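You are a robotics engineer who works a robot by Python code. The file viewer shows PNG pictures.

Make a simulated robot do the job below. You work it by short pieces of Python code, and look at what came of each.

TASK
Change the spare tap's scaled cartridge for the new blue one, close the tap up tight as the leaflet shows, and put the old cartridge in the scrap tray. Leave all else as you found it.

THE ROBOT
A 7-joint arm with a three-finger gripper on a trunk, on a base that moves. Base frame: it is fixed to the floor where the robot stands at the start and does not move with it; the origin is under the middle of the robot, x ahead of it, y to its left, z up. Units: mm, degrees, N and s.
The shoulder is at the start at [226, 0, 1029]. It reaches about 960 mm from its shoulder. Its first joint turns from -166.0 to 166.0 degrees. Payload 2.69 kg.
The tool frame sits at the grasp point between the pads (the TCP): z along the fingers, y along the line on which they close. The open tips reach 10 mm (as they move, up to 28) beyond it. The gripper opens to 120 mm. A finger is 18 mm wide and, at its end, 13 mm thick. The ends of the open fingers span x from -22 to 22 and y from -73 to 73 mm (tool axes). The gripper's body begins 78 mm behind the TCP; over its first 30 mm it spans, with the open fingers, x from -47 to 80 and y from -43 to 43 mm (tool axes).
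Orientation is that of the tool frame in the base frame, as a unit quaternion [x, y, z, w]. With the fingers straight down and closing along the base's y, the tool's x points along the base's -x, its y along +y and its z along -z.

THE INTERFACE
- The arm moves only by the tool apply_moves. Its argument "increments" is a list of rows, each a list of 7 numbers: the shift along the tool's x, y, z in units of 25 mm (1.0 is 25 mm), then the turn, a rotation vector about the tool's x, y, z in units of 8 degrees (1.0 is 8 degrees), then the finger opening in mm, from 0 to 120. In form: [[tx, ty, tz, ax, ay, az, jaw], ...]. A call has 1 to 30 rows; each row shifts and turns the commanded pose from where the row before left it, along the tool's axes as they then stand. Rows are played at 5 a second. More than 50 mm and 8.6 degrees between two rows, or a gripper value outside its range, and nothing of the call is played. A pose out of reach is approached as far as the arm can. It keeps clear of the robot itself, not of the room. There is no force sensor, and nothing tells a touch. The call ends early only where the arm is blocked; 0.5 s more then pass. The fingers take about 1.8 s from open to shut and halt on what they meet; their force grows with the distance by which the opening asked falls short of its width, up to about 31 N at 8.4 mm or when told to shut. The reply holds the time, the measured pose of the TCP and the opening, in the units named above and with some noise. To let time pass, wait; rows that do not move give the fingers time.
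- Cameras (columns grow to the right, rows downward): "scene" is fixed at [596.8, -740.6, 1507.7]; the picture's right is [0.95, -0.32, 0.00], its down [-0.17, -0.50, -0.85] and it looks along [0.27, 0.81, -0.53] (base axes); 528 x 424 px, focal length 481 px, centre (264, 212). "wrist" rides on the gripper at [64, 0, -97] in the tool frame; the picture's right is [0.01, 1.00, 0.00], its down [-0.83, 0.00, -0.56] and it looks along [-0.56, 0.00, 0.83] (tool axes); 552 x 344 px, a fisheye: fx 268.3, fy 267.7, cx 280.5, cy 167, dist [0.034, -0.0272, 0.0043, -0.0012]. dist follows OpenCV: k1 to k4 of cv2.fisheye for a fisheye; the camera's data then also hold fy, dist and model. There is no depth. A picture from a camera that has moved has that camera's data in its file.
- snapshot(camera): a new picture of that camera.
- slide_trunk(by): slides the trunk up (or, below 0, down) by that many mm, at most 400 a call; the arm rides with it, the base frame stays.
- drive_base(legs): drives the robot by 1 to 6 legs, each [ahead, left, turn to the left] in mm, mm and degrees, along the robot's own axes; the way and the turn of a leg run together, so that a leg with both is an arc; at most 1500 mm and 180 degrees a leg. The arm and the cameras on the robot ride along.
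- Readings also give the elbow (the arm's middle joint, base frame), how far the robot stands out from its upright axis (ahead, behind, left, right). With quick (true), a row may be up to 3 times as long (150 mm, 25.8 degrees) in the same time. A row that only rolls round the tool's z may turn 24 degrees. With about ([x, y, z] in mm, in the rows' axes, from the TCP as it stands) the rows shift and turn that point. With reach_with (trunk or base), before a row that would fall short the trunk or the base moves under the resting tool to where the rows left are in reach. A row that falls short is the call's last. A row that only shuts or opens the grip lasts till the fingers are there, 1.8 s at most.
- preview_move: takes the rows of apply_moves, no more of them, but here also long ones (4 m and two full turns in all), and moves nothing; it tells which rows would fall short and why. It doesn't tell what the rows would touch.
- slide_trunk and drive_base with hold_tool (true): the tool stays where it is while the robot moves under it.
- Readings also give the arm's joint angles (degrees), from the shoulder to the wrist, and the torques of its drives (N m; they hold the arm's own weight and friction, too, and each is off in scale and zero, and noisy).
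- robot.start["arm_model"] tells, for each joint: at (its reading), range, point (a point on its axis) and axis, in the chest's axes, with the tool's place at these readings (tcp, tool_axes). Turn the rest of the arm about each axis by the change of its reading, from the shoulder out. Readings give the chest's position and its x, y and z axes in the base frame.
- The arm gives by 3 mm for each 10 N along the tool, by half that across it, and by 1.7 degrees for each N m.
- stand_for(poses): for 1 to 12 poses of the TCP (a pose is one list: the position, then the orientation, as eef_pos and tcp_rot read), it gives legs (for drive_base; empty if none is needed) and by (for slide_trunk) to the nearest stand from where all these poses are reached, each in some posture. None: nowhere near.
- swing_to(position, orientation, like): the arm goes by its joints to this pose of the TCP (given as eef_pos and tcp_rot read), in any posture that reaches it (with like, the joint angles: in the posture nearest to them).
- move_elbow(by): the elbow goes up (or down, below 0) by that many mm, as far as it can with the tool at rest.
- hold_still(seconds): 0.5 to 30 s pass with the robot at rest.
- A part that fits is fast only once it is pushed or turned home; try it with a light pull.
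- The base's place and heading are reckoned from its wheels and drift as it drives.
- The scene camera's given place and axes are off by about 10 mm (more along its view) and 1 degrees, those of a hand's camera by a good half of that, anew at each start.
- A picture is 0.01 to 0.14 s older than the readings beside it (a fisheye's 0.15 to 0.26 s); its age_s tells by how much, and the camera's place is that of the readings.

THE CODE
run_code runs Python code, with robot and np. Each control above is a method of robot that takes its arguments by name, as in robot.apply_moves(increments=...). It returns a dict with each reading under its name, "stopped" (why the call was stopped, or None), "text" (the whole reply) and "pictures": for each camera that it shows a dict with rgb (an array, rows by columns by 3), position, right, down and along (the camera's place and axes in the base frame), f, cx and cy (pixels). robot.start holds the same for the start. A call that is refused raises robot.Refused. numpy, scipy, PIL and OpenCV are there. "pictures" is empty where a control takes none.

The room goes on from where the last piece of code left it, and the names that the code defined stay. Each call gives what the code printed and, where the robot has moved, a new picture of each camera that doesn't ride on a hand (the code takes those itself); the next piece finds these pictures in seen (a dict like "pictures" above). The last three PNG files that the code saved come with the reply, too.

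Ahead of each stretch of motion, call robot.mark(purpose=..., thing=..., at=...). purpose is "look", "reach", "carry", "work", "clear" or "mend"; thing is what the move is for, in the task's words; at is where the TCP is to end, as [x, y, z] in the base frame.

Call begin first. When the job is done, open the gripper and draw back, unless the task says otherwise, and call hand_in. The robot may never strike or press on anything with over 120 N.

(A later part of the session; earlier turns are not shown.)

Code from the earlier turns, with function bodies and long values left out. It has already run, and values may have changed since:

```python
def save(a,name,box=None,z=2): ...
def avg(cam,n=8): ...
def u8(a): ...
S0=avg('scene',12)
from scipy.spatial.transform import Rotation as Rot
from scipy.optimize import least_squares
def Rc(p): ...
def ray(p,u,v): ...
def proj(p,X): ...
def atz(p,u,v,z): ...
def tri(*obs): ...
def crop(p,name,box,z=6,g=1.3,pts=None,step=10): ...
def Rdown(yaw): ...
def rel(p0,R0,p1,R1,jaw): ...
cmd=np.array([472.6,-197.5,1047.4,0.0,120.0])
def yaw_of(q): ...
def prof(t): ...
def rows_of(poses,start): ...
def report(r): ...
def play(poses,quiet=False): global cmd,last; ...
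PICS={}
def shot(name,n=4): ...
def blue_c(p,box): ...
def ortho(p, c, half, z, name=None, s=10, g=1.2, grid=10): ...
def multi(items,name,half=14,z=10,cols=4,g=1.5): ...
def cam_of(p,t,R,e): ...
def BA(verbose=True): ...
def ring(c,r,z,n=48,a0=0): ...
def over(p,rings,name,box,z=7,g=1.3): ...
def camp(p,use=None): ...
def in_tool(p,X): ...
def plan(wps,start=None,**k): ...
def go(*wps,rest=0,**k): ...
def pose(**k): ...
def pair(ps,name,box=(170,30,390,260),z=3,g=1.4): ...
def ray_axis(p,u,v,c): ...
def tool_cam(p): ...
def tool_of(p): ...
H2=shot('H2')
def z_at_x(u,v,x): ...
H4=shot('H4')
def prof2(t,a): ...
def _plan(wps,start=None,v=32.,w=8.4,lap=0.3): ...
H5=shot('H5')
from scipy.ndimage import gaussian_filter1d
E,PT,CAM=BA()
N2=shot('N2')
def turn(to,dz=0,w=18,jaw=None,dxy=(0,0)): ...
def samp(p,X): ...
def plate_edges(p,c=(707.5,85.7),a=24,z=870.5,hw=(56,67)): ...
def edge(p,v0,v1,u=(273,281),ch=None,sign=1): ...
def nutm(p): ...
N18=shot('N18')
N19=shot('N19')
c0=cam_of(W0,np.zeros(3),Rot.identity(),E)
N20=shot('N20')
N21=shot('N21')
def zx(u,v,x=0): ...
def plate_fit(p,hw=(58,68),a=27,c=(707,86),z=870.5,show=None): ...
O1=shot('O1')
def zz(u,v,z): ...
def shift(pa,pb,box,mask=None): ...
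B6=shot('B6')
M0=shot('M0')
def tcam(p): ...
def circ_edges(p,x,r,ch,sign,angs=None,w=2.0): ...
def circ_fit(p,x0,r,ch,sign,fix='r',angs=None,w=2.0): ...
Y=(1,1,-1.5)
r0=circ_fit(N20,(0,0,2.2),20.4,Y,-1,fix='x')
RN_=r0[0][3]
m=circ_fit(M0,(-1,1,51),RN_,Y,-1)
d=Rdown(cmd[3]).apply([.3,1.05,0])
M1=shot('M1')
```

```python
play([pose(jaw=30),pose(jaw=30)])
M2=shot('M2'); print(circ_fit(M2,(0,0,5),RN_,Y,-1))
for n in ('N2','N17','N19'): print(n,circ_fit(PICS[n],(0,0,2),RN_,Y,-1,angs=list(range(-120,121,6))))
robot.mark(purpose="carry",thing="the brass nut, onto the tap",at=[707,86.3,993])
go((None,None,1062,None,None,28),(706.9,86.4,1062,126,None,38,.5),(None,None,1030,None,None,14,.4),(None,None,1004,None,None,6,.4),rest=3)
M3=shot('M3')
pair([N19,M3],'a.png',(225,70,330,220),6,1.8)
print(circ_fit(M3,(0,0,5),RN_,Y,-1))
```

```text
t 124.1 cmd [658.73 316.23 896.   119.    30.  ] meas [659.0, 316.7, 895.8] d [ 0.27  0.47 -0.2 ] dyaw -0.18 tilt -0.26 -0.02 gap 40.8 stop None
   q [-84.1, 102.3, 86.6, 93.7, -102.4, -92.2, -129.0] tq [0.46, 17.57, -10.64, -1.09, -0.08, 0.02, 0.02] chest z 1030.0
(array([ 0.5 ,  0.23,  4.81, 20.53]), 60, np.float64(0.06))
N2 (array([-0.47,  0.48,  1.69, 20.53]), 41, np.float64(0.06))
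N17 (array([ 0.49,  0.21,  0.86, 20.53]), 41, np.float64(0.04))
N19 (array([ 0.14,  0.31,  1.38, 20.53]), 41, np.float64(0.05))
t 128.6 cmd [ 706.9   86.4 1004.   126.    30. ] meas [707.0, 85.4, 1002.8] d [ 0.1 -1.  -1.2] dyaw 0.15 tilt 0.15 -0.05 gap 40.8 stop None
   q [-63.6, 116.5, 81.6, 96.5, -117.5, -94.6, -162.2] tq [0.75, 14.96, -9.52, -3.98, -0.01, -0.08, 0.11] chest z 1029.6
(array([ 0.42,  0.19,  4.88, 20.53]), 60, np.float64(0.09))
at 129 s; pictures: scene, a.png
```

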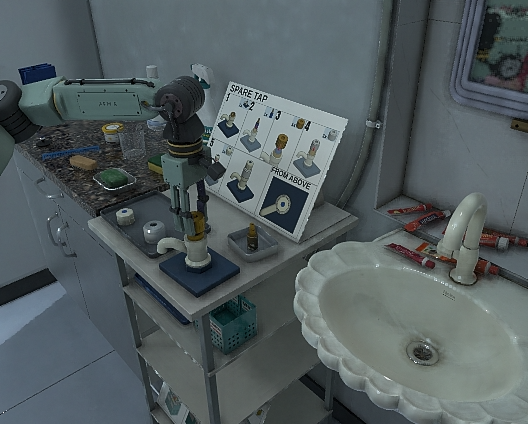

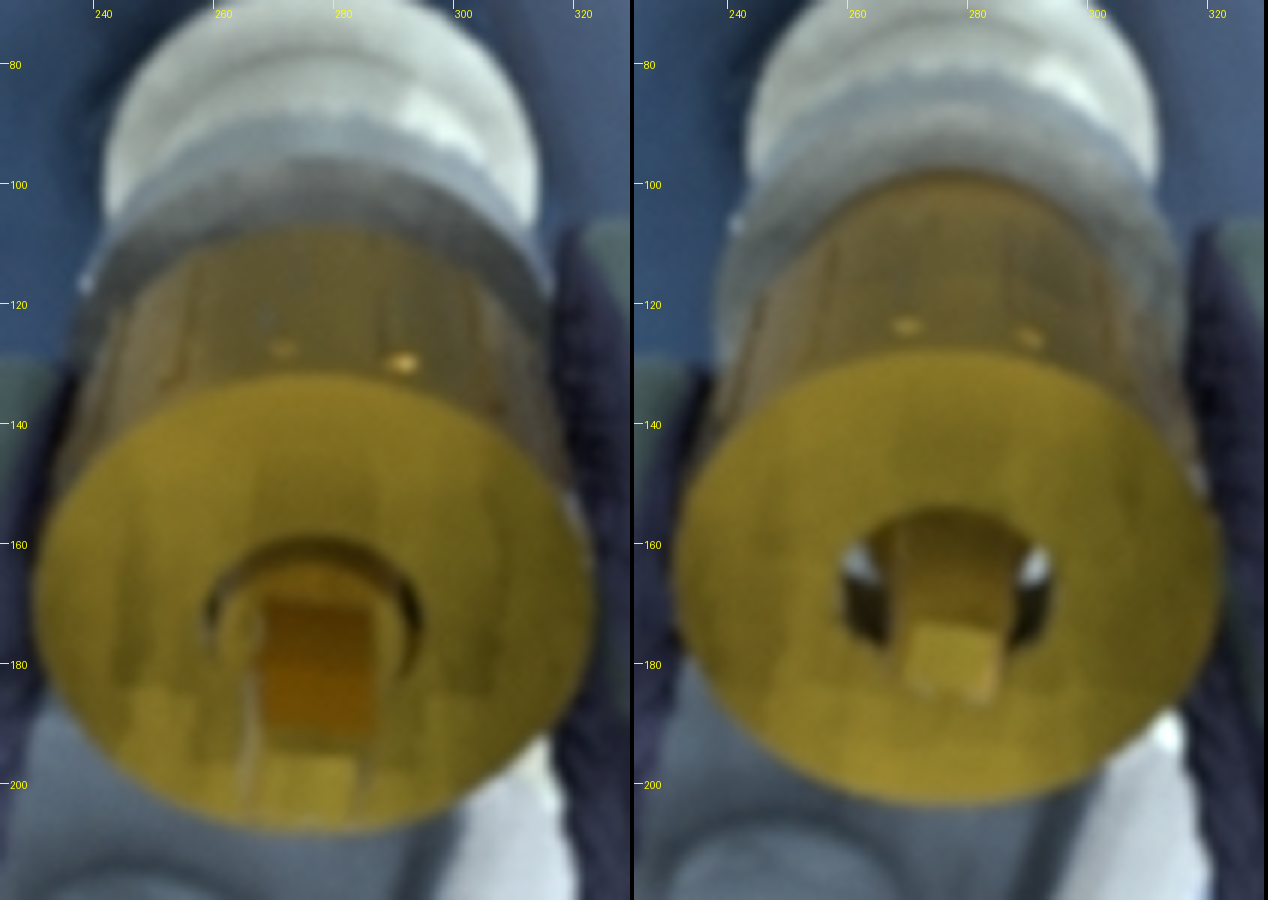

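```python
go((None,None,990,None,None,3),rest=2)
M4=shot('M4')
def nutm(p,dv=0):
    return np.array([edge(p,92,104,sign=-1),edge(p,103+dv,112+dv,ch=(1,0,-1)),edge(p,152+dv,161+dv,sign=-1,ch=(1,1,0)),edge(p,162+dv,180+dv,ch=(1,1,0))])
pair([N18,M4],'a.png',(225,70,330,220),6,1.8)
print(nutm(N18),nutm(M4,-3))
```

```text
t 130.5 cmd [706.9  86.4 990.  126.   30. ] meas [706.0, 86.5, 992.1] d [-0.9  0.1  2.1] dyaw 0.15 tilt 0.15 -0.05 gap 40.8 stop None
   q [-63.7, 115.6, 82.4, 97.6, -116.4, -93.6, -162.7] tq [-0.01, 14.13, -8.03, -2.36, 0.09, 0.1, 0.01] chest z 1029.7
[ 96.6  107.06 158.72 166.22] [ 94.47 104.84 154.19 161.46]
at 131 s; pictures: scene, a.png
```

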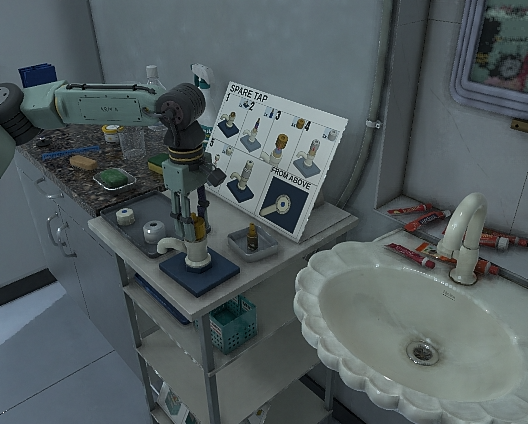

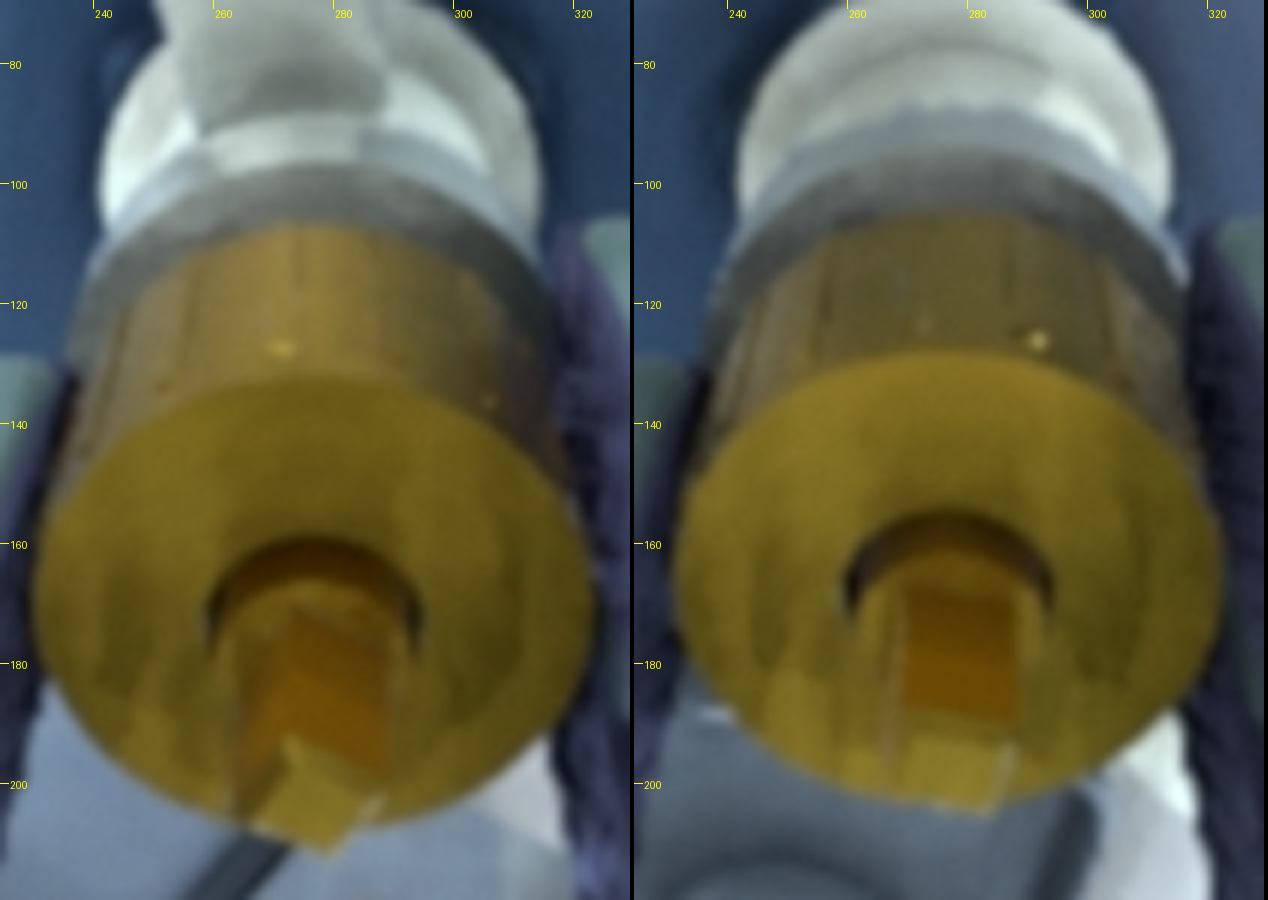

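```python
robot.mark(purpose="work",thing="screw the brass nut down tight",at=[707,86,986])
def turn(to,dz=0,w=18,jaw=None,dxy=(0,0),rest=1,quiet=False):
    a=cmd.copy(); d=to-a[3]; s=np.sign(d); mid=abs(d)-14; n=max(1,int(np.ceil(mid/w)))
    ps=[]; p=a.copy()
    if jaw is not None: p[4]=jaw
    p[3]+=7*s; p[2]+=dz/2; p[:2]+=np.array(dxy)/2; ps.append(p.copy())
    for i in range(n): p[3]+=s*mid/n; ps.append(p.copy())
    p[3]+=7*s; p[2]+=dz/2; p[:2]+=np.array(dxy)/2; ps+= [p.copy()]*(1+rest)
    return play(ps,quiet)
turn(-190,dz=-1.0,w=20,dxy=(-.2,-.5))
M5=shot('M5'); m=nutm(M5,-3); print(m,m[3]-m[2],m[1]-m[0])
pair([M4,M5],'a.png',(225,70,330,220),6,1.8)
```

```text
t 134.5 cmd [ 706.7   85.9  989.  -190.    30. ] meas [707.1, 85.6, 990.4] d [ 0.4 -0.3  1.4] dyaw 0.02 tilt 0.11 0.01 gap 40.8 stop None
   q [-61.3, 105.1, 73.8, 97.6, -107.8, -103.5, 149.5] tq [1.23, 15.18, -9.61, -1.93, 0.3, 0.87, 0.05] chest z 1028.5
[ 95.17 104.8  154.87 163.85] 8.984423239100579 9.628076556233808
at 134 s; pictures: scene, a.png
```

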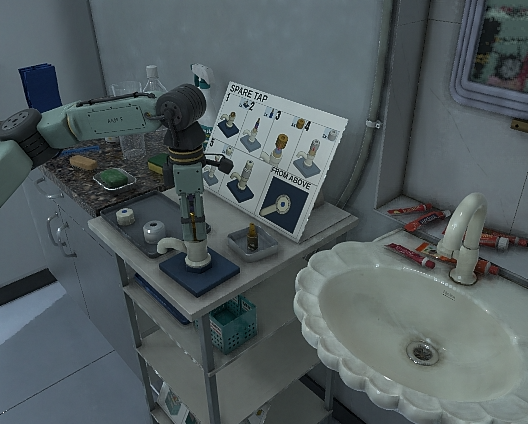

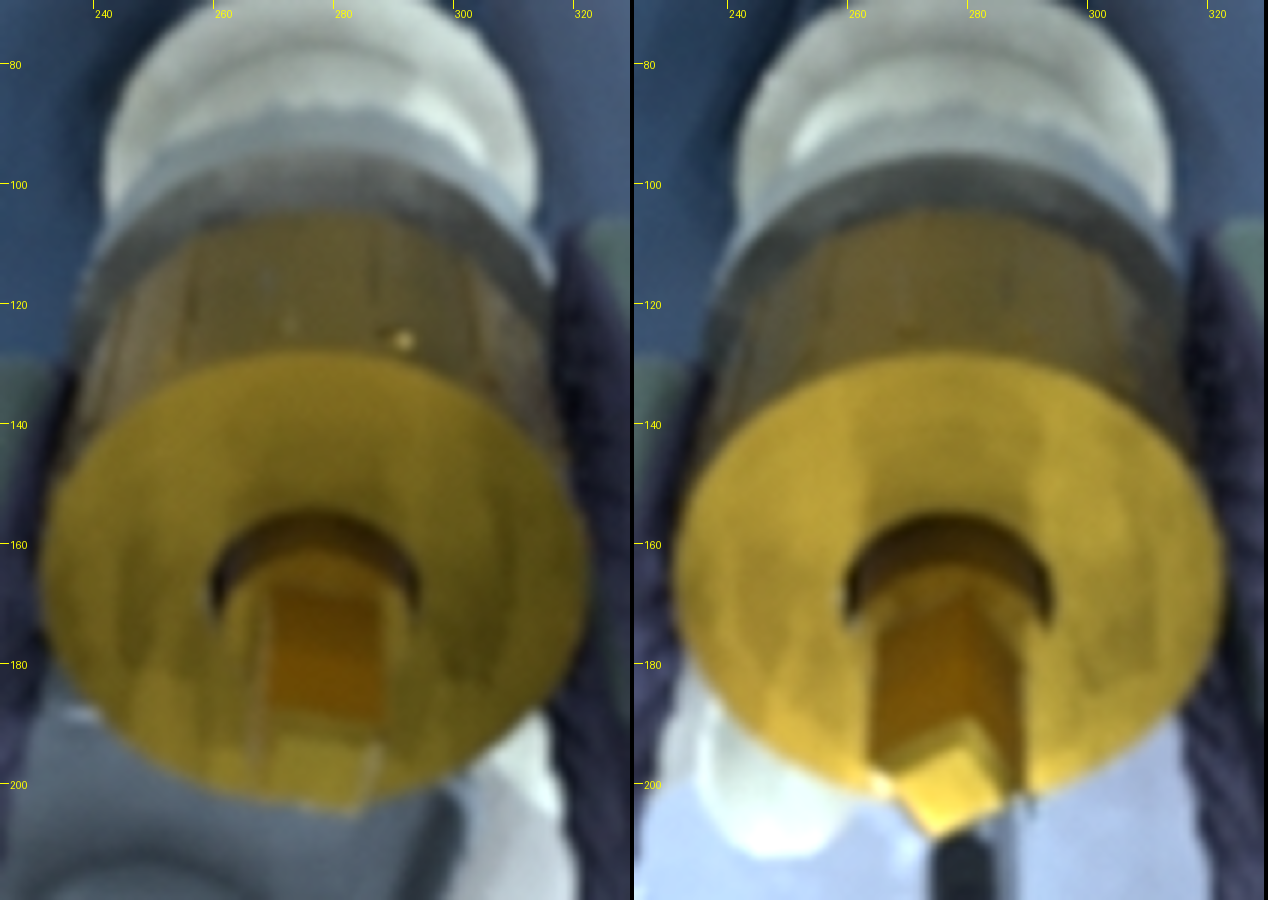

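```python
MS=[]
for k,z in enumerate((989.8,988.5,987.2)):
    play([pose(z=z,jaw=54),pose(z=z,jaw=54)],quiet=True)
    turn(126,w=23,quiet=True,rest=0)
    play([pose(jaw=30)],quiet=True)
    turn(-190,dz=-1.5,w=22)
    p=shot('M%d'%(6+k)); MS.append(p); m=nutm(p,-3); print(316*(k+2),m,m[3]-m[2],m[1]-m[0])
    if abs(last['joint torques'][6])>.3: print('torque up'); break
pair(MS,'a.png',(225,70,330,220),4.5,1.8)
```

```text
t 143.4 cmd [ 706.7   85.9  988.3 -190.    30. ] meas [705.7, 86.2, 987.9] d [-1.   0.3 -0.4] dyaw 0.24 tilt 0.23 0.02 gap 40.3 stop None
   q [-61.2, 104.0, 73.4, 98.1, -106.7, -104.1, 148.8] tq [1.02, 15.85, -10.4, -1.4, 0.04, 0.03, 0.07] chest z 1030.0
632 [ 96.1  104.72 155.03 166.08] 11.044820449605623 8.61962145662848
t 152.4 cmd [ 706.7   85.9  987.  -190.    30. ] meas [705.0, 86.0, 986.6] d [-1.7  0.1 -0.4] dyaw -0.10 tilt 0.11 0.01 gap 41.0 stop None
   q [-61.4, 104.6, 74.0, 98.2, -107.2, -103.3, 149.4] tq [2.51, 16.1, -11.09, -1.44, -0.1, 0.81, 0.05] chest z 1030.2
948 [ 96.67 104.53 154.86 167.46] 12.604850049096598 7.854470771090618
t 161.3 cmd [ 706.7   85.9  985.7 -190.    30. ] meas [705.7, 85.8, 984.5] d [-1.  -0.1 -1.2] dyaw 0.24 tilt 0.11 0.01 gap 40.5 stop None
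   q [-61.2, 103.9, 73.6, 98.2, -106.7, -103.9, 148.8] tq [0.82, 16.08, -10.46, -1.97, 0.05, 0.02, 0.09] chest z 1029.1
1264 [ 97.92 104.96 155.7  170.01] 14.314526679321204 7.043655122452506
at 161 s; pictures: scene, a.png
```

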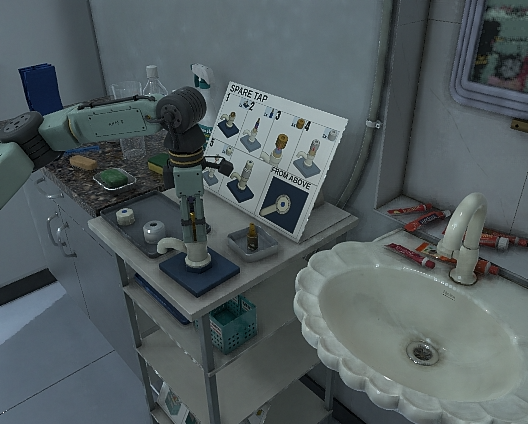

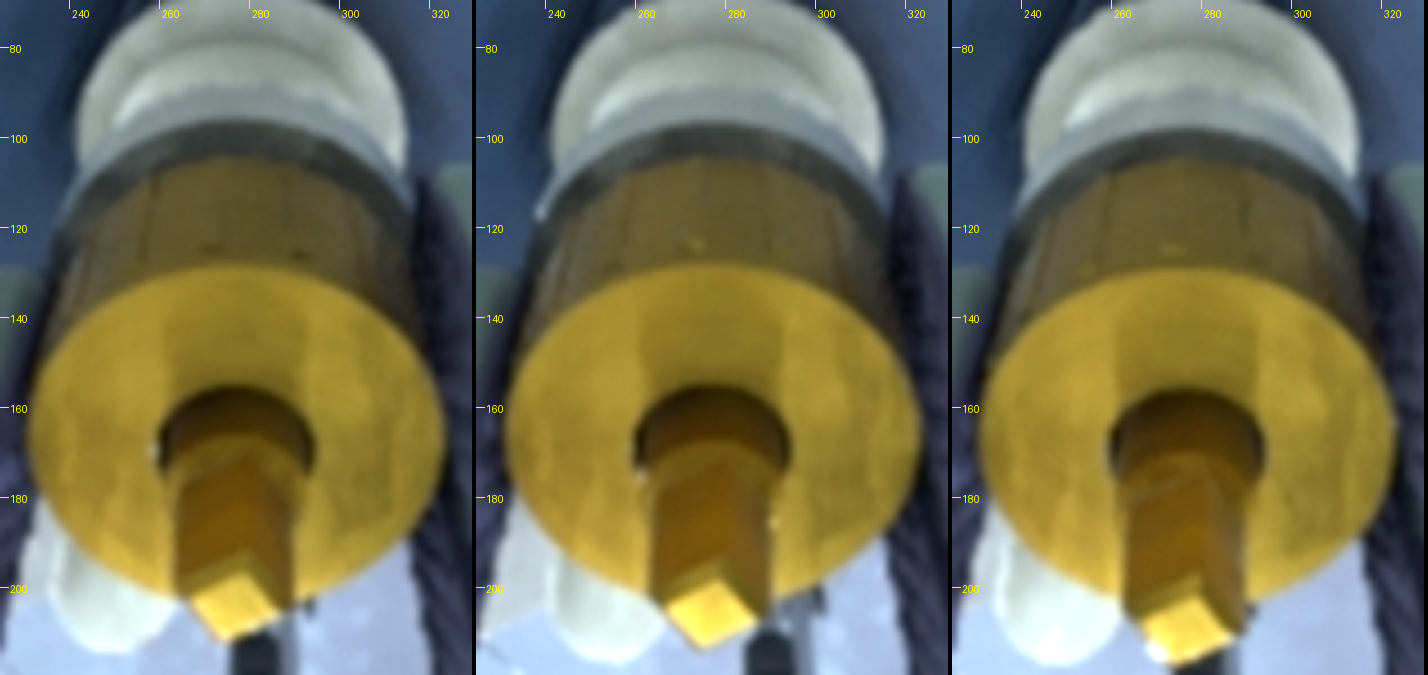

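```python
play([pose(z=986,jaw=54),pose(z=986,jaw=54)],quiet=True)
turn(126,w=23,quiet=True,rest=0)
play([pose(jaw=28)],quiet=True)
M9=shot('M9')
turn(-24,dz=-1.0,w=20)
for k in range(5):
    if abs(last['joint torques'][6])>.25: break
    y=cmd[3]; play([pose(yaw=y-a) for a in (6,13,18)])
M10=shot('M10'); m=nutm(M10,-3); print(m,m[3]-m[2],m[1]-m[0]); print(plate_fit(camp(M10)))
pair([M9,M10],'a.png',(225,70,330,220),6,1.8)
```

```text
t 169.1 cmd [706.7  85.9 985.  -24.   28. ] meas [707.6, 83.7, 984.7] d [ 0.9 -2.2 -0.3] dyaw -0.01 tilt -0.14 0.09 gap 41.0 stop None
   q [-61.8, 105.6, 74.8, 98.5, -107.9, -102.0, -16.7] tq [-0.41, 15.87, -10.15, -1.01, -0.32, -0.79, 0.1] chest z 1027.8
t 170.0 cmd [706.7  85.9 985.  -42.   28. ] meas [707.5, 83.7, 984.6] d [ 0.8 -2.2 -0.4] dyaw 0.06 tilt -0.15 0.07 gap 40.3 stop None
   q [-61.6, 104.8, 74.5, 98.6, -107.2, -102.5, 1.1] tq [0.66, 15.98, -10.15, -1.91, 0.01, -0.45, 0.12] chest z 1030.7
t 170.9 cmd [706.7  85.9 985.  -60.   28. ] meas [707.3, 83.8, 984.6] d [ 0.6 -2.1 -0.4] dyaw 0.25 tilt -0.26 -0.01 gap 40.3 stop None
   q [-62.1, 106.2, 75.6, 98.6, -108.5, -101.1, 19.3] tq [-0.63, 16.44, -10.11, -2.53, 0.57, -0.19, 0.19] chest z 1030.4
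t 171.8 cmd [706.7  85.9 985.  -78.   28. ] meas [707.1, 84.0, 984.6] d [ 0.4 -1.9 -0.4] dyaw 0.50 tilt -0.09 -0.07 gap 40.3 stop None
   q [-61.6, 104.7, 74.2, 98.5, -107.3, -102.8, 36.7] tq [0.72, 15.96, -10.4, -2.02, 0.27, -0.1, 0.24] chest z 1028.4
t 172.7 cmd [706.7  85.9 985.  -96.   28. ] meas [706.1, 85.6, 984.8] d [-0.6 -0.3 -0.2] dyaw 0.57 tilt -0.08 -0.08 gap 40.3 stop None
   q [-62.1, 106.1, 75.3, 98.5, -108.4, -101.5, 55.1] tq [1.7, 15.54, -10.46, -1.59, -0.14, 0.06, 0.34] chest z 1028.3
[100.09 106.89 157.11 172.05] 14.934731110752182 6.79449637334892
(array([707.18,  85.97,  22.49]), array([23, 17,  4,  2]), np.float64(0.53))
at 173 s; pictures: scene, a.png
```

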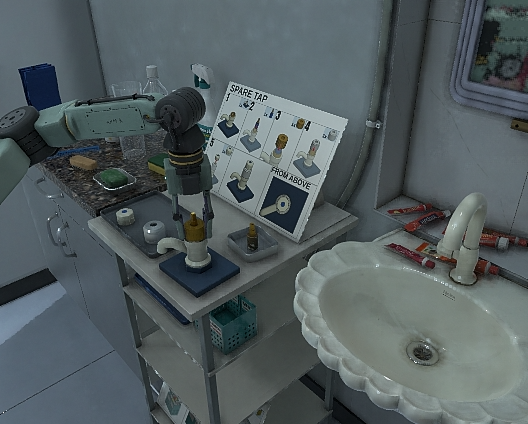

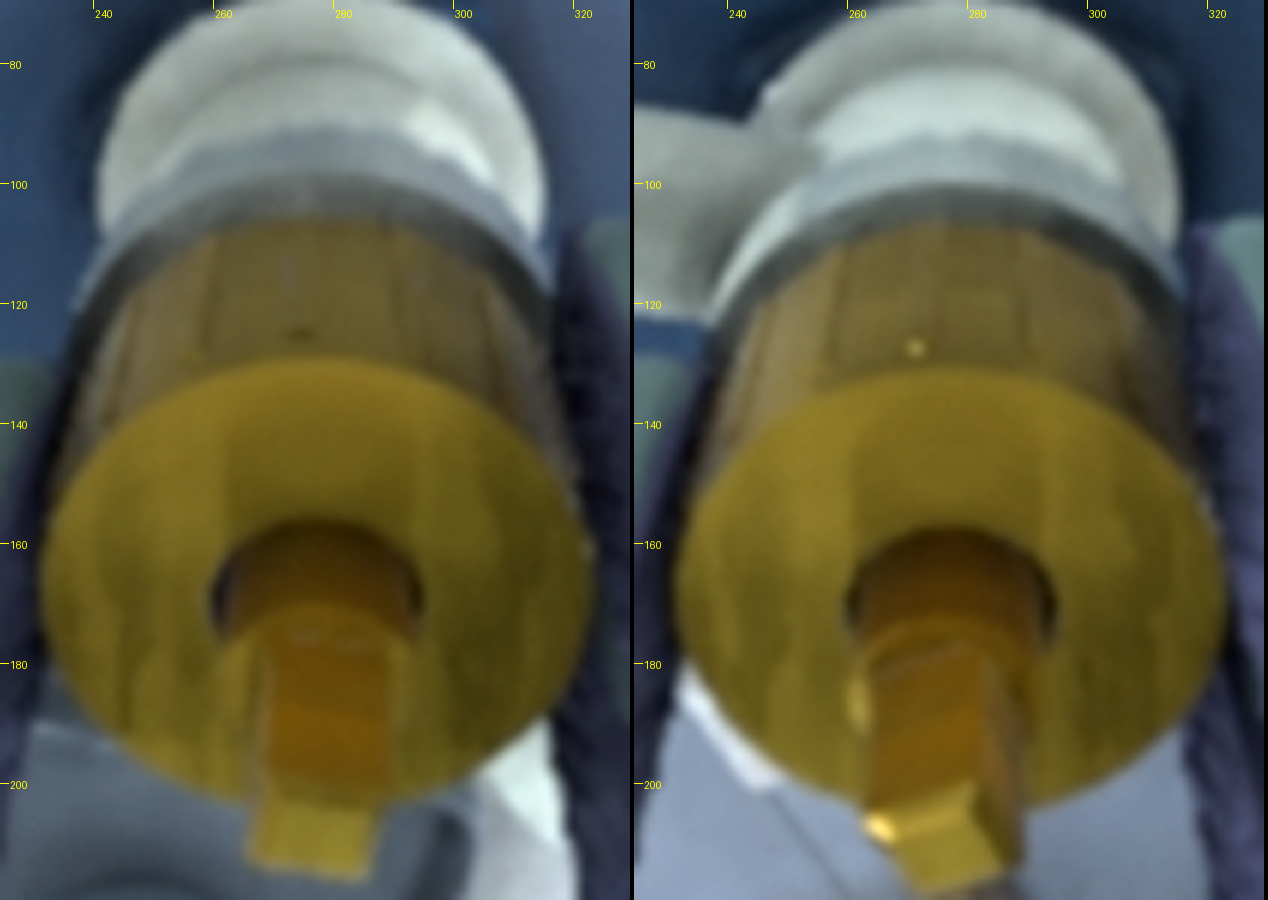

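```python
TS=[]
for k in range(3):
    y=cmd[3]; play([pose(yaw=y-a) for a in (5,11,16,16,16)])
    p=shot('T%d'%k); TS.append(p); m=nutm(p,-2); pf=plate_fit(camp(p)); print(m[3]-m[2],m[1]-m[0],pf)
    if last['joint torques'][6]>.6 or pf[0][2]<22.5: break
pair(TS,'a.png',(225,70,330,220),4.5,1.8)
```

```text
t 173.7 cmd [ 706.7   85.9  985.  -112.    28. ] meas [706.6, 85.9, 984.9] d [-0.1  0.  -0.1] dyaw 0.56 tilt -0.16 0.38 gap 40.3 stop None
   q [-61.5, 104.8, 74.2, 98.4, -107.0, -103.0, 70.7] tq [1.99, 15.56, -10.91, -0.71, -0.58, 0.35, 0.28] chest z 1028.2
15.61362165439121 6.752416454725065 (array([706.35,  83.99,  24.41]), array([21, 21,  4,  7]), np.float64(0.26))
t 174.8 cmd [ 706.7   85.9  985.  -128.    28. ] meas [706.1, 86.2, 984.0] d [-0.6  0.3 -1. ] dyaw 0.72 tilt -0.26 -0.00 gap 39.9 stop None
   q [-62.1, 106.3, 75.4, 98.2, -108.4, -101.3, 87.1] tq [1.83, 15.33, -10.15, -0.84, -1.14, -0.46, 0.37] chest z 1027.3
14.048540569020702 6.435247831395742 (array([707.56,  85.3 ,  23.54]), array([20, 24,  4, 10]), np.float64(0.34))
t 175.9 cmd [ 706.7   85.9  985.  -144.    28. ] meas [706.5, 86.0, 984.0] d [-0.2  0.1 -1. ] dyaw 0.73 tilt -0.58 0.07 gap 40.4 stop None
   q [-61.7, 104.9, 74.1, 98.4, -107.0, -102.7, 102.6] tq [1.44, 15.79, -10.37, -0.22, -0.91, -0.57, 0.49] chest z 1026.9
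48.624704365917125 6.639518758185261 (array([706.47,  85.43,  23.38]), array([25, 25,  2, 14]), np.float64(0.4))
at 176 s; pictures: scene, a.png
```

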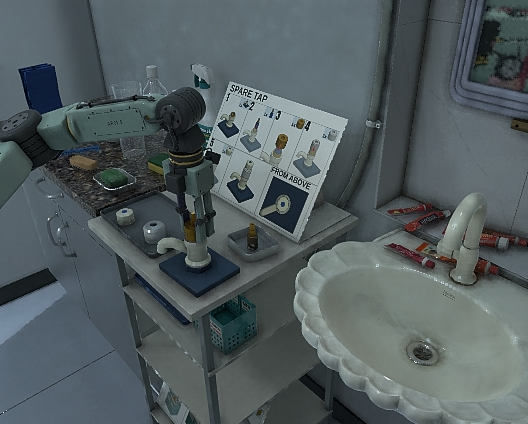

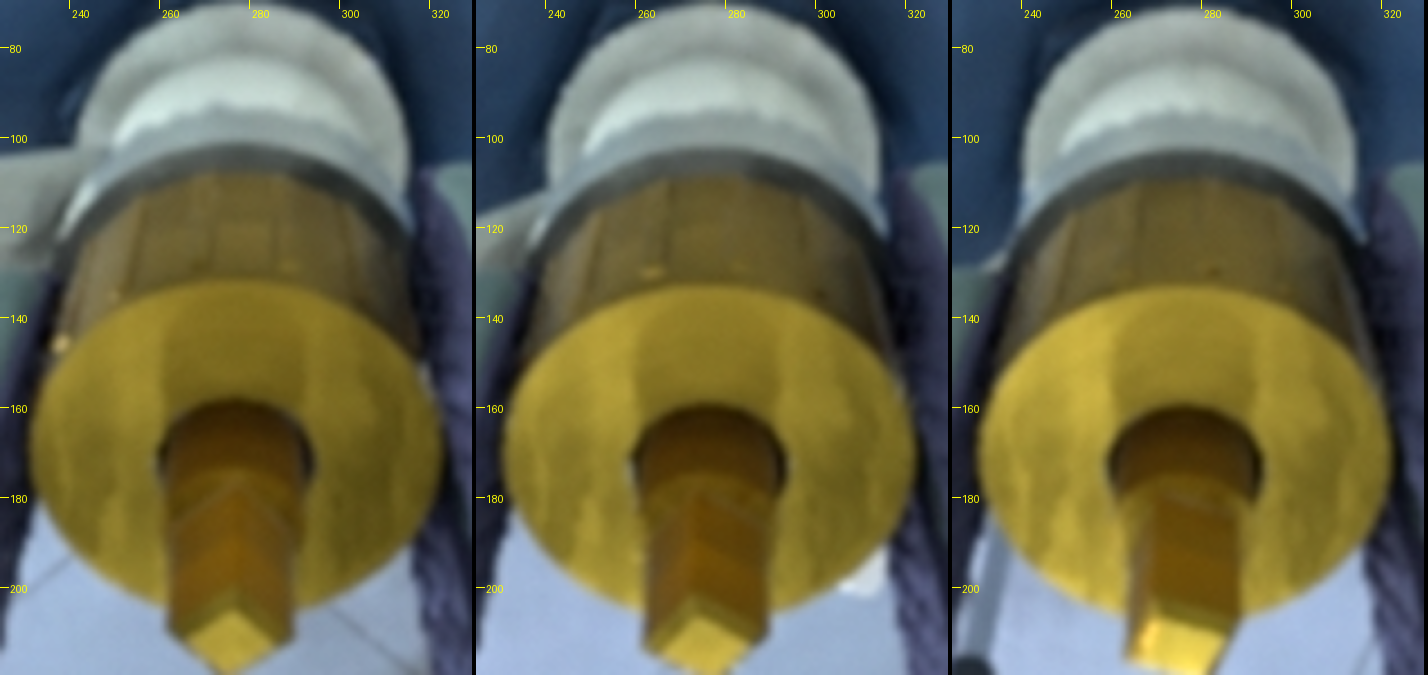

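```python
y=cmd[3]; play([pose(yaw=y-a) for a in (4,9,12,12,12)])
T3=shot('T3'); print(plate_fit(camp(T3)))
def rel_height(p):
    top=circ_fit(p,(0,0,2),RN_,Y,-1,angs=list(range(-120,121,6)))[0]
    sh=circ_fit(p,(top[0],top[1],top[2]+34),23.5,(1,1,1),1,fix='r',angs=list(range(-40,41,4)),w=1.5)[0]
    e1=edge(p,95,106,sign=-1); e2=edge(p,125,138,ch=(1,1,-1.5)); e3=edge(p,62,76,sign=1)
    return top,e1,e2,e3,zx(277,e1,23.5+top[0])[2]-zx(277,e2,RN_+top[0])[2]
for n in ('N1','N2','N3','N4','N5','M9','M10','T0','T1','T2','T3'): print(n,*[np.round(x,2) for x in rel_height(PICS[n])])
pair([N2,TS[2],T3],'a.png',(225,60,330,230),4.5,1.8)
```

```text
t 177.1 cmd [ 706.7   85.9  985.  -156.    28. ] meas [706.1, 85.6, 984.1] d [-0.6 -0.3 -0.9] dyaw 0.49 tilt -0.02 -0.11 gap 40.4 stop None
   q [-61.9, 105.4, 74.8, 98.6, -107.9, -102.0, 114.9] tq [0.44, 15.71, -10.75, -1.18, -0.02, 0.26, 0.37] chest z 1029.4
(array([706.78,  86.2 ,  24.81]), array([25, 23,  0, 19]), np.float64(0.34))
N1 [-0.97  0.31  2.7  20.53] 101.7 133.05 69.2 29.62
N2 [-0.47  0.48  1.69 20.53] 101.69 133.07 69.31 29.26
N3 [-0.64  0.45  1.88 20.53] 101.52 133.26 69.64 29.83
N4 [-0.51  0.52  2.03 20.53] 101.14 132.83 70.21 29.89
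N5 [-0.55  0.5   2.07 20.53] 100.9 133.03 69.44 30.48
M9 [ 0.24  0.49  3.67 20.53] 98.29 129.18 67.31 30.26
M10 [-0.28  0.46  3.16 20.53] 100.09 131.03 68.34 29.64
T0 [-0.8   0.32  3.46 20.53] 101.27 131.92 69.91 29.09
T1 [-1.24  0.05  3.28 20.53] 102.26 133.07 70.12 29.01
T2 [-1.36  0.03  3.34 20.53] 102.82 133.16 71.25 28.36
T3 [ 0.84  0.46  3.49 20.53] 98.01 128.35 67.17 29.41
at 177 s; pictures: scene, a.png
```

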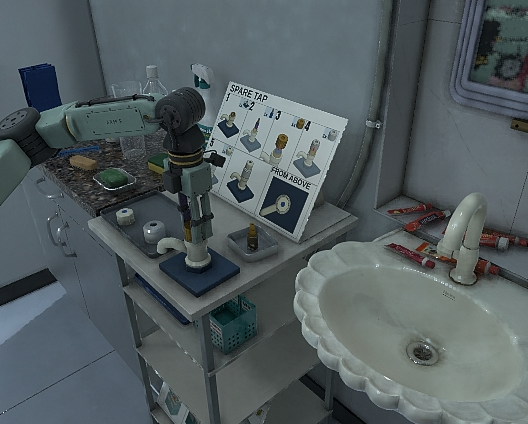

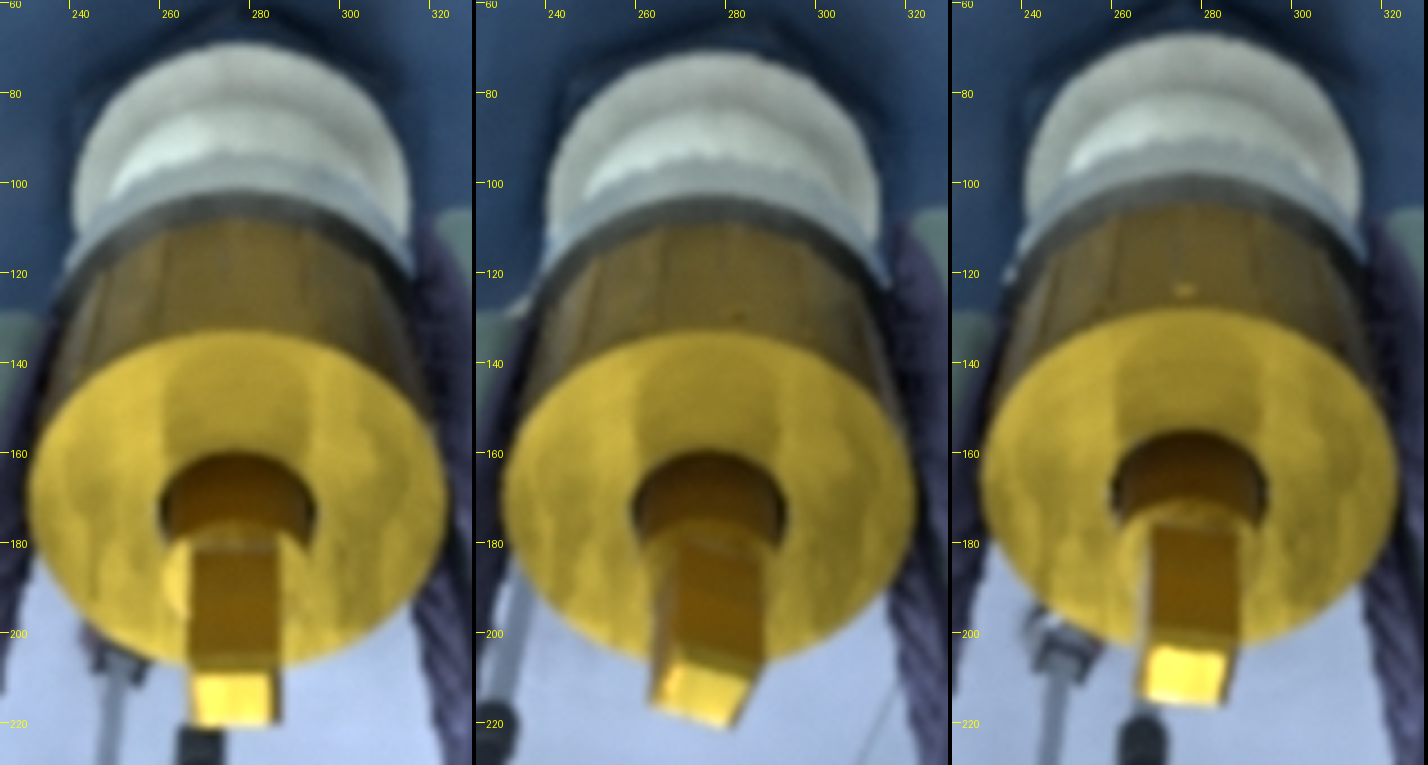

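```python
crop(M1,'b.png',(340,0,500,140),5,1.2)
CAM['N21']=camp(N21); CAM['N20']=camp(N20)
g=atz(CAM['N20'],435.3,68,900.5); print(g)
sh=g[:2]+np.array([-3.5,-1.9]); print(sh)
robot.mark(purpose="clear",thing="the brass nut",at=[707,86,1050])
play([pose(jaw=58),pose(jaw=58)])
T4=shot('T4'); print([np.round(x,2) for x in rel_height(T4)])
robot.mark(purpose="reach",thing="the shroud",at=[sh[0],sh[1],901])
go((None,None,1060,None,None,24),(sh[0],sh[1],1045,None,66,38,.4),(None,None,948,None,None,28,.55),rest=3)
G0=shot('G0')
crop(G0,'a.png',(205,50,355,200),6,1.3)
```

```text
[639.48 245.86 900.5 ]
[635.98 243.96]
t 178.1 cmd [ 706.7   85.9  985.  -156.    58. ] meas [706.8, 86.1, 984.8] d [ 0.1  0.2 -0.2] dyaw 0.01 tilt -0.02 -0.11 gap 57.7 stop None
   q [-61.8, 105.3, 74.8, 98.4, -107.8, -102.1, 115.4] tq [0.56, 16.15, -10.27, -1.94, 0.03, 0.06, 0.02] chest z 1029.4
[array([-0.33, -0.33,  4.39, 20.53]), np.float64(99.57), np.float64(129.87), np.float64(68.64), np.float64(29.4)]
t 181.0 cmd [ 635.98  243.96  948.   -156.     66.  ] meas [634.7, 243.7, 947.3] d [-1.28 -0.26 -0.7 ] dyaw 0.01 tilt -0.02 -0.11 gap 65.5 stop None
   q [-85.0, 104.2, 78.2, 103.9, -106.8, -97.6, 134.5] tq [0.55, 15.28, -10.32, -1.87, 0.05, 0.13, 0.0] chest z 1029.2
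at 181 s; pictures: scene, b.png, a.png
```

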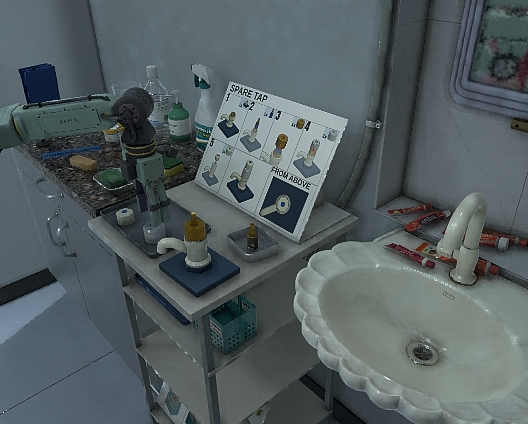

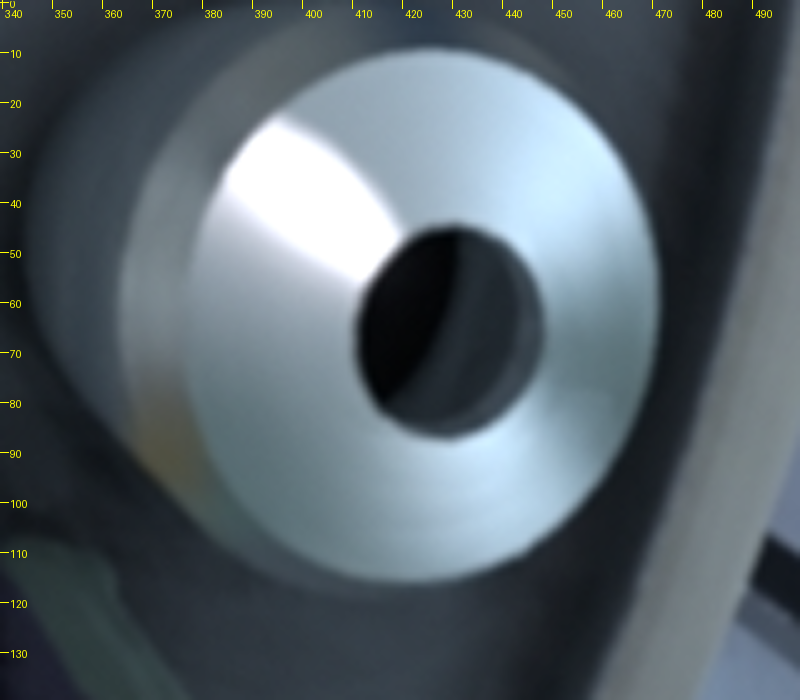

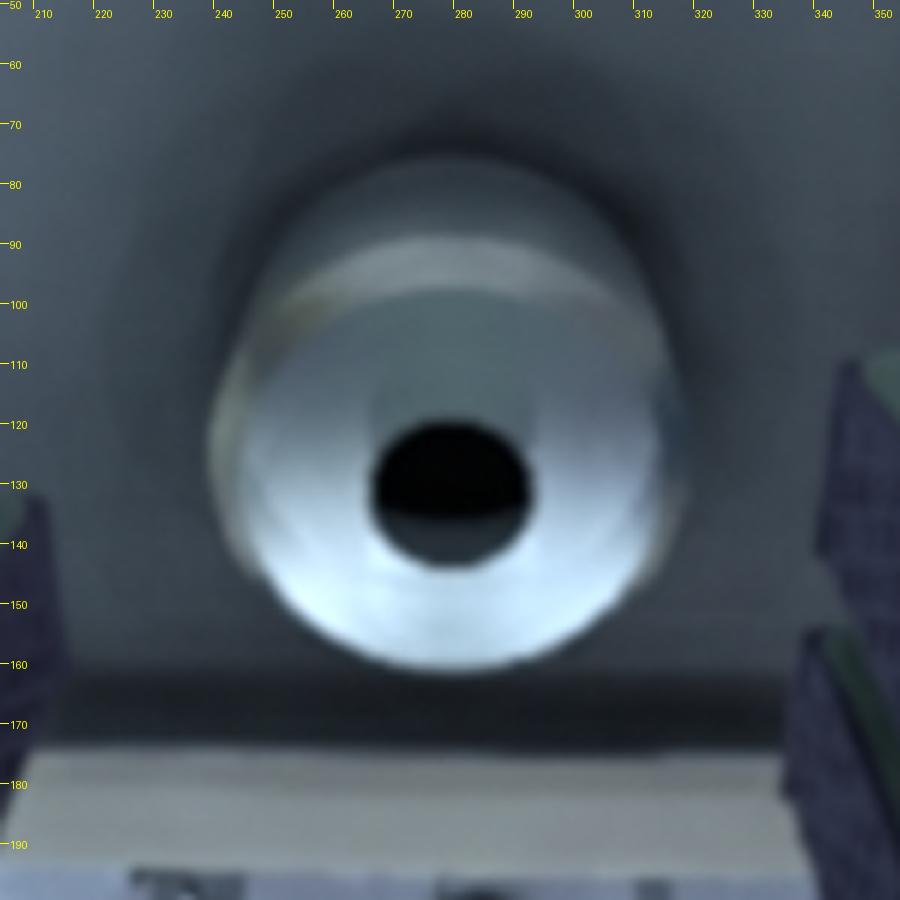

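```python
GR=(1,1,1)
h=circ_fit(H4,(0,0,0),8.1,GR,1,fix='x'); print('H4',h); RH=h[0][3]
print('H5',circ_fit(H5,(0,-2,4),RH,GR,1), circ_fit(H5,(0,-2,4),20.5,GR,-1,angs=list(range(100,261,5))),circ_fit(H4,(0,0,0),20.5,GR,-1,fix='x',angs=list(range(100,261,5))))
g=circ_fit(G0,(-1,1.3,47),RH,GR,1,fix='z'); print('G0',g,circ_fit(G0,(-1,1.3,47),RH,GR,1))
d=Rdown(cmd[3]).apply([g[0][0],g[0][1]-.3,0]); print(d)
go((cmd[0]+d[0]*.8,cmd[1]+d[1]*.8,901,None,None,13),rest=2)
G1=shot('G1'); print(circ_fit(G1,(0,0,1),RH,GR,1),circ_fit(G1,(0,0,0.5),RH,GR,1,fix='z'))
pair([H4,G1],'a.png',(205,70,350,220),4.5,1.5)
```

```text
H4 (array([ 0.  ,  0.28, -1.11,  8.34]), 60, np.float64(0.06))
H5 (array([ 0.02, -2.15,  4.07,  8.34]), 60, np.float64(0.06)) (array([ 3.36, -2.03,  1.32, 20.5 ]), 33, np.float64(0.05)) (array([ 0.  ,  0.21,  0.73, 21.14]), 33, np.float64(0.05))
G0 (array([-1.69,  1.5 , 47.  ,  8.04]), 60, np.float64(0.03)) (array([-4.27,  1.5 , 52.29,  8.34]), 60, np.float64(0.03))
[-1.06 -1.79  0.  ]
t 182.5 cmd [ 635.13  242.53  901.   -156.     66.  ] meas [635.6, 243.1, 900.8] d [ 0.47  0.57 -0.2 ] dyaw 0.01 tilt -0.02 -0.11 gap 65.5 stop None
   q [-85.2, 100.6, 82.2, 106.6, -102.5, -94.2, 133.4] tq [0.12, 15.38, -10.52, -1.1, 0.05, 0.13, 0.05] chest z 1030.5
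(array([-3.32, -0.  ,  2.24,  8.34]), 60, np.float64(0.06)) (array([-2.05,  0.02,  0.5 ,  8.19]), 60, np.float64(0.06))
at 183 s; pictures: scene, a.png
```

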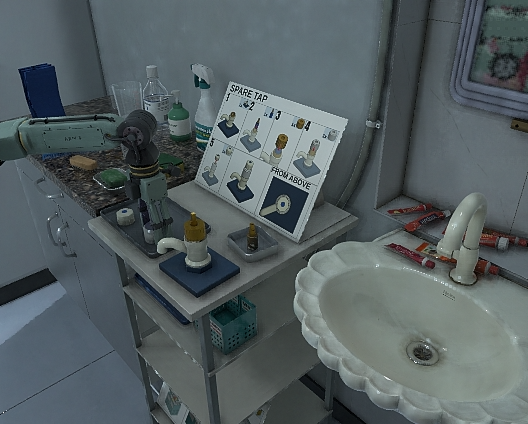

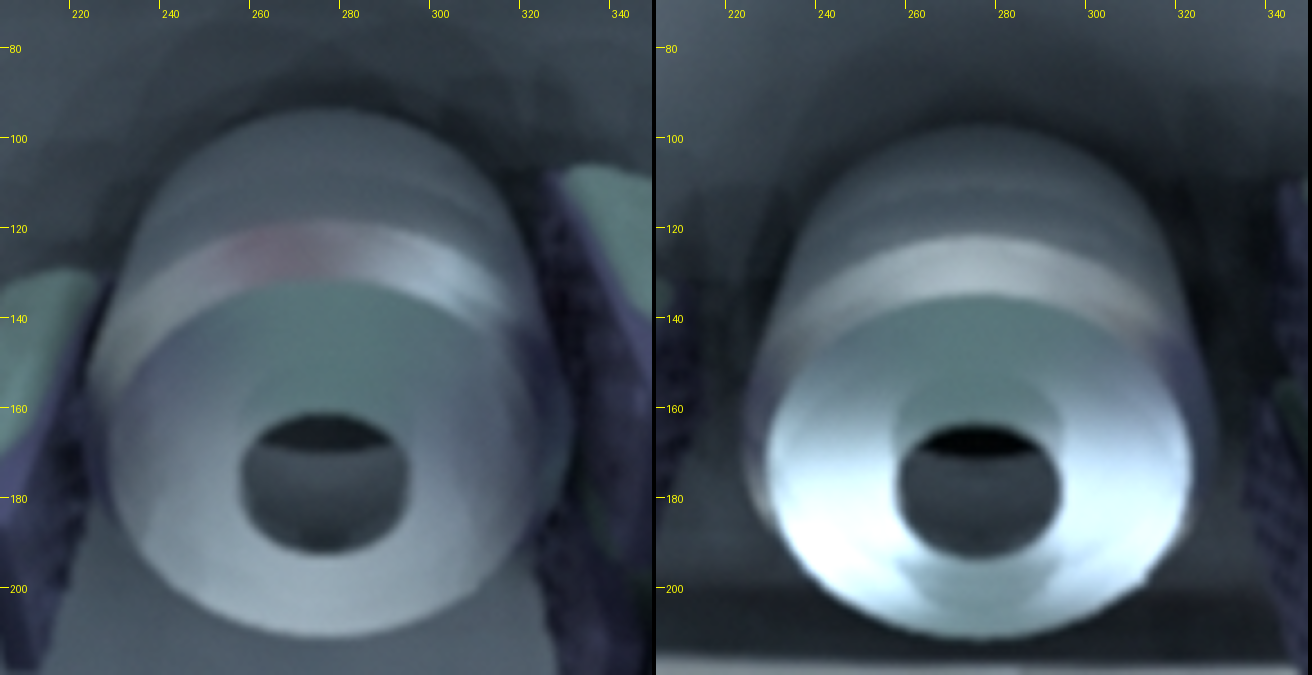

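```python
d=Rdown(cmd[3]).apply([-2.8,-.2,0])
x,y=cmd[0]+d[0],cmd[1]+d[1]
play([pose(x=x,y=y,jaw=60),pose(x=x,y=y,jaw=56),pose(x=x,y=y,jaw=38),pose(x=x,y=y,jaw=38)])
G2=shot('G2'); print(circ_fit(G2,(0,0,2),RH,GR,1))
robot.mark(purpose="carry",thing="the shroud, onto the tap",at=[707,86,989])
go((None,None,1066,None,None,28),(706.9,86.0,1066,None,None,36,.5),(None,None,1030,None,None,14,.4),rest=3)
G3=shot('G3'); print(circ_fit(G3,(0,0,2),RH,GR,1)); print(plate_fit(camp(G3)))
pair([H4,G2,G3],'a.png',(215,50,340,220),3.8,1.5)
```

```text
t 183.9 cmd [ 632.49  241.57  901.   -156.     38.  ] meas [631.3, 241.2, 900.0] d [-1.19 -0.37 -1.  ] dyaw 0.01 tilt -0.14 -0.09 gap 48.5 stop None
   q [-85.6, 100.6, 82.1, 107.3, -102.5, -94.2, 133.1] tq [0.26, 15.82, -10.52, -1.54, -0.02, 0.03, 0.06] chest z 1030.5
(array([0.03, 0.22, 1.91, 8.34]), 60, np.float64(0.04))
t 187.4 cmd [ 706.9   86.  1030.  -156.    38. ] meas [705.4, 84.5, 1029.0] d [-1.5 -1.5 -1. ] dyaw 0.01 tilt -0.14 -0.09 gap 48.5 stop None
   q [-62.5, 114.7, 76.6, 94.2, -116.0, -100.2, 119.0] tq [0.41, 16.08, -9.66, -3.29, -0.02, 0.0, 0.06] chest z 1026.5
(array([-0.17,  0.2 ,  2.2 ,  8.34]), 60, np.float64(0.1))
(array([706.39,  86.11,  25.14]), array([25, 25,  1, 19]), np.float64(0.41))
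at 187 s; pictures: scene, a.png
```

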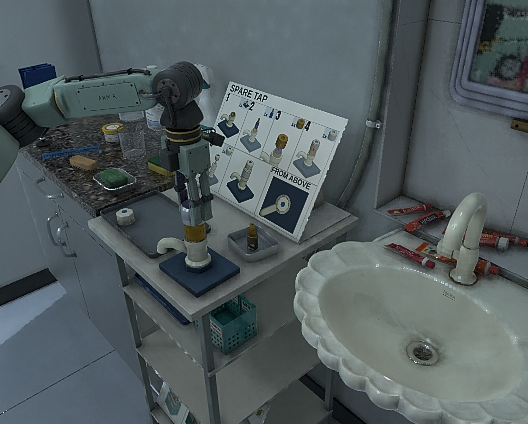

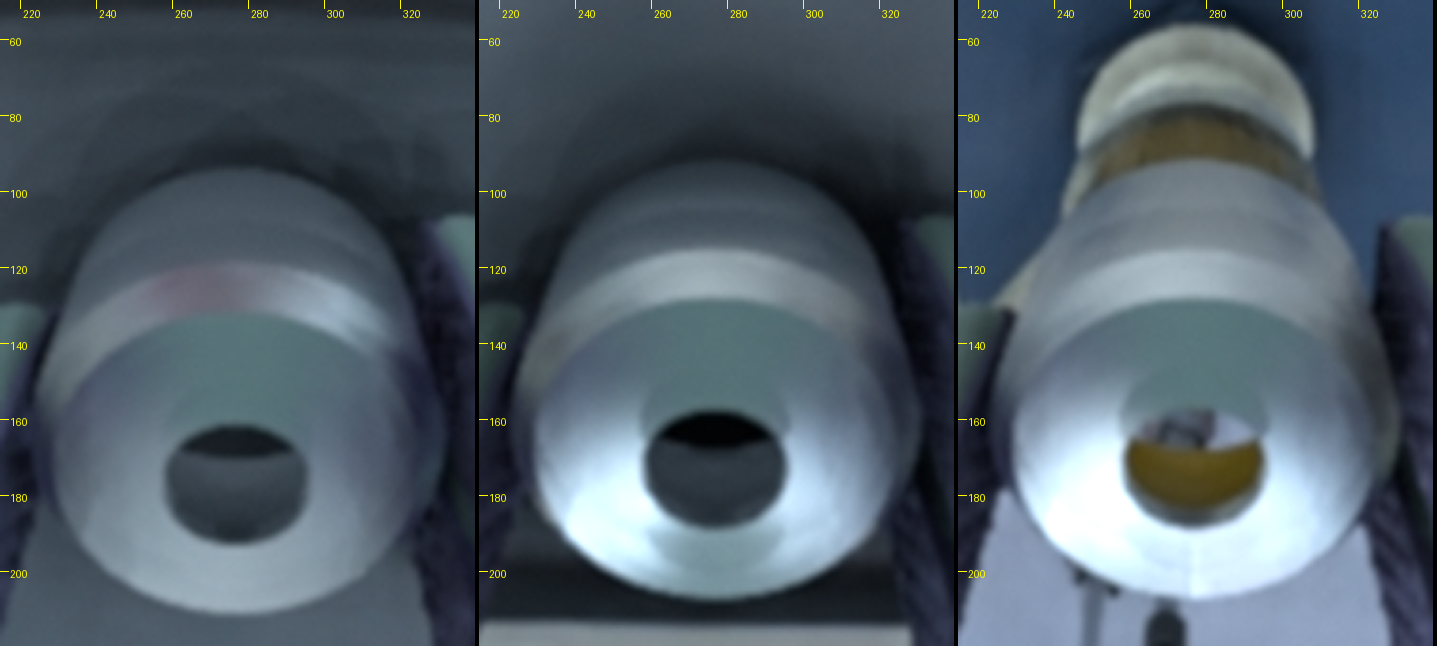

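```python
go((707.0,86.4,1012,None,None,4),rest=0)
if last['eef_pos'][2]-cmd[2]<3.2:
    go((None,None,986.5,None,None,5),rest=2)
G4=shot('G4'); print(circ_fit(G4,(0,0,2),RH,GR,1))
pair([H2,G4],'a.png',(215,60,340,220),5,1.5)
S1=avg('scene',6); pair([S0,S1],'b.png',(160,190,230,275),9)
```

```text
t 189.1 cmd [ 707.    86.4 1012.  -156.    38. ] meas [705.8, 85.3, 1012.0] d [-1.2 -1.1  0. ] dyaw 0.01 tilt 0.20 -0.16 gap 48.5 stop None
   q [-62.8, 113.5, 78.0, 95.8, -115.1, -98.7, 118.7] tq [0.36, 14.98, -8.94, -3.98, 0.93, 0.54, 0.08] chest z 1029.0
t 191.1 cmd [ 707.    86.4  986.5 -156.    38. ] meas [705.5, 84.8, 987.4] d [-1.5 -1.6  0.9] dyaw -0.10 tilt -0.11 0.02 gap 48.5 stop None
   q [-63.4, 112.0, 79.6, 98.3, -113.4, -96.4, 117.8] tq [-0.62, 13.94, -7.94, -3.54, 1.16, 0.45, 0.05] chest z 1028.5
(array([ 1.36,  0.22, -0.39,  8.34]), 60, np.float64(0.07))
at 191 s; pictures: scene, a.png, b.png
```

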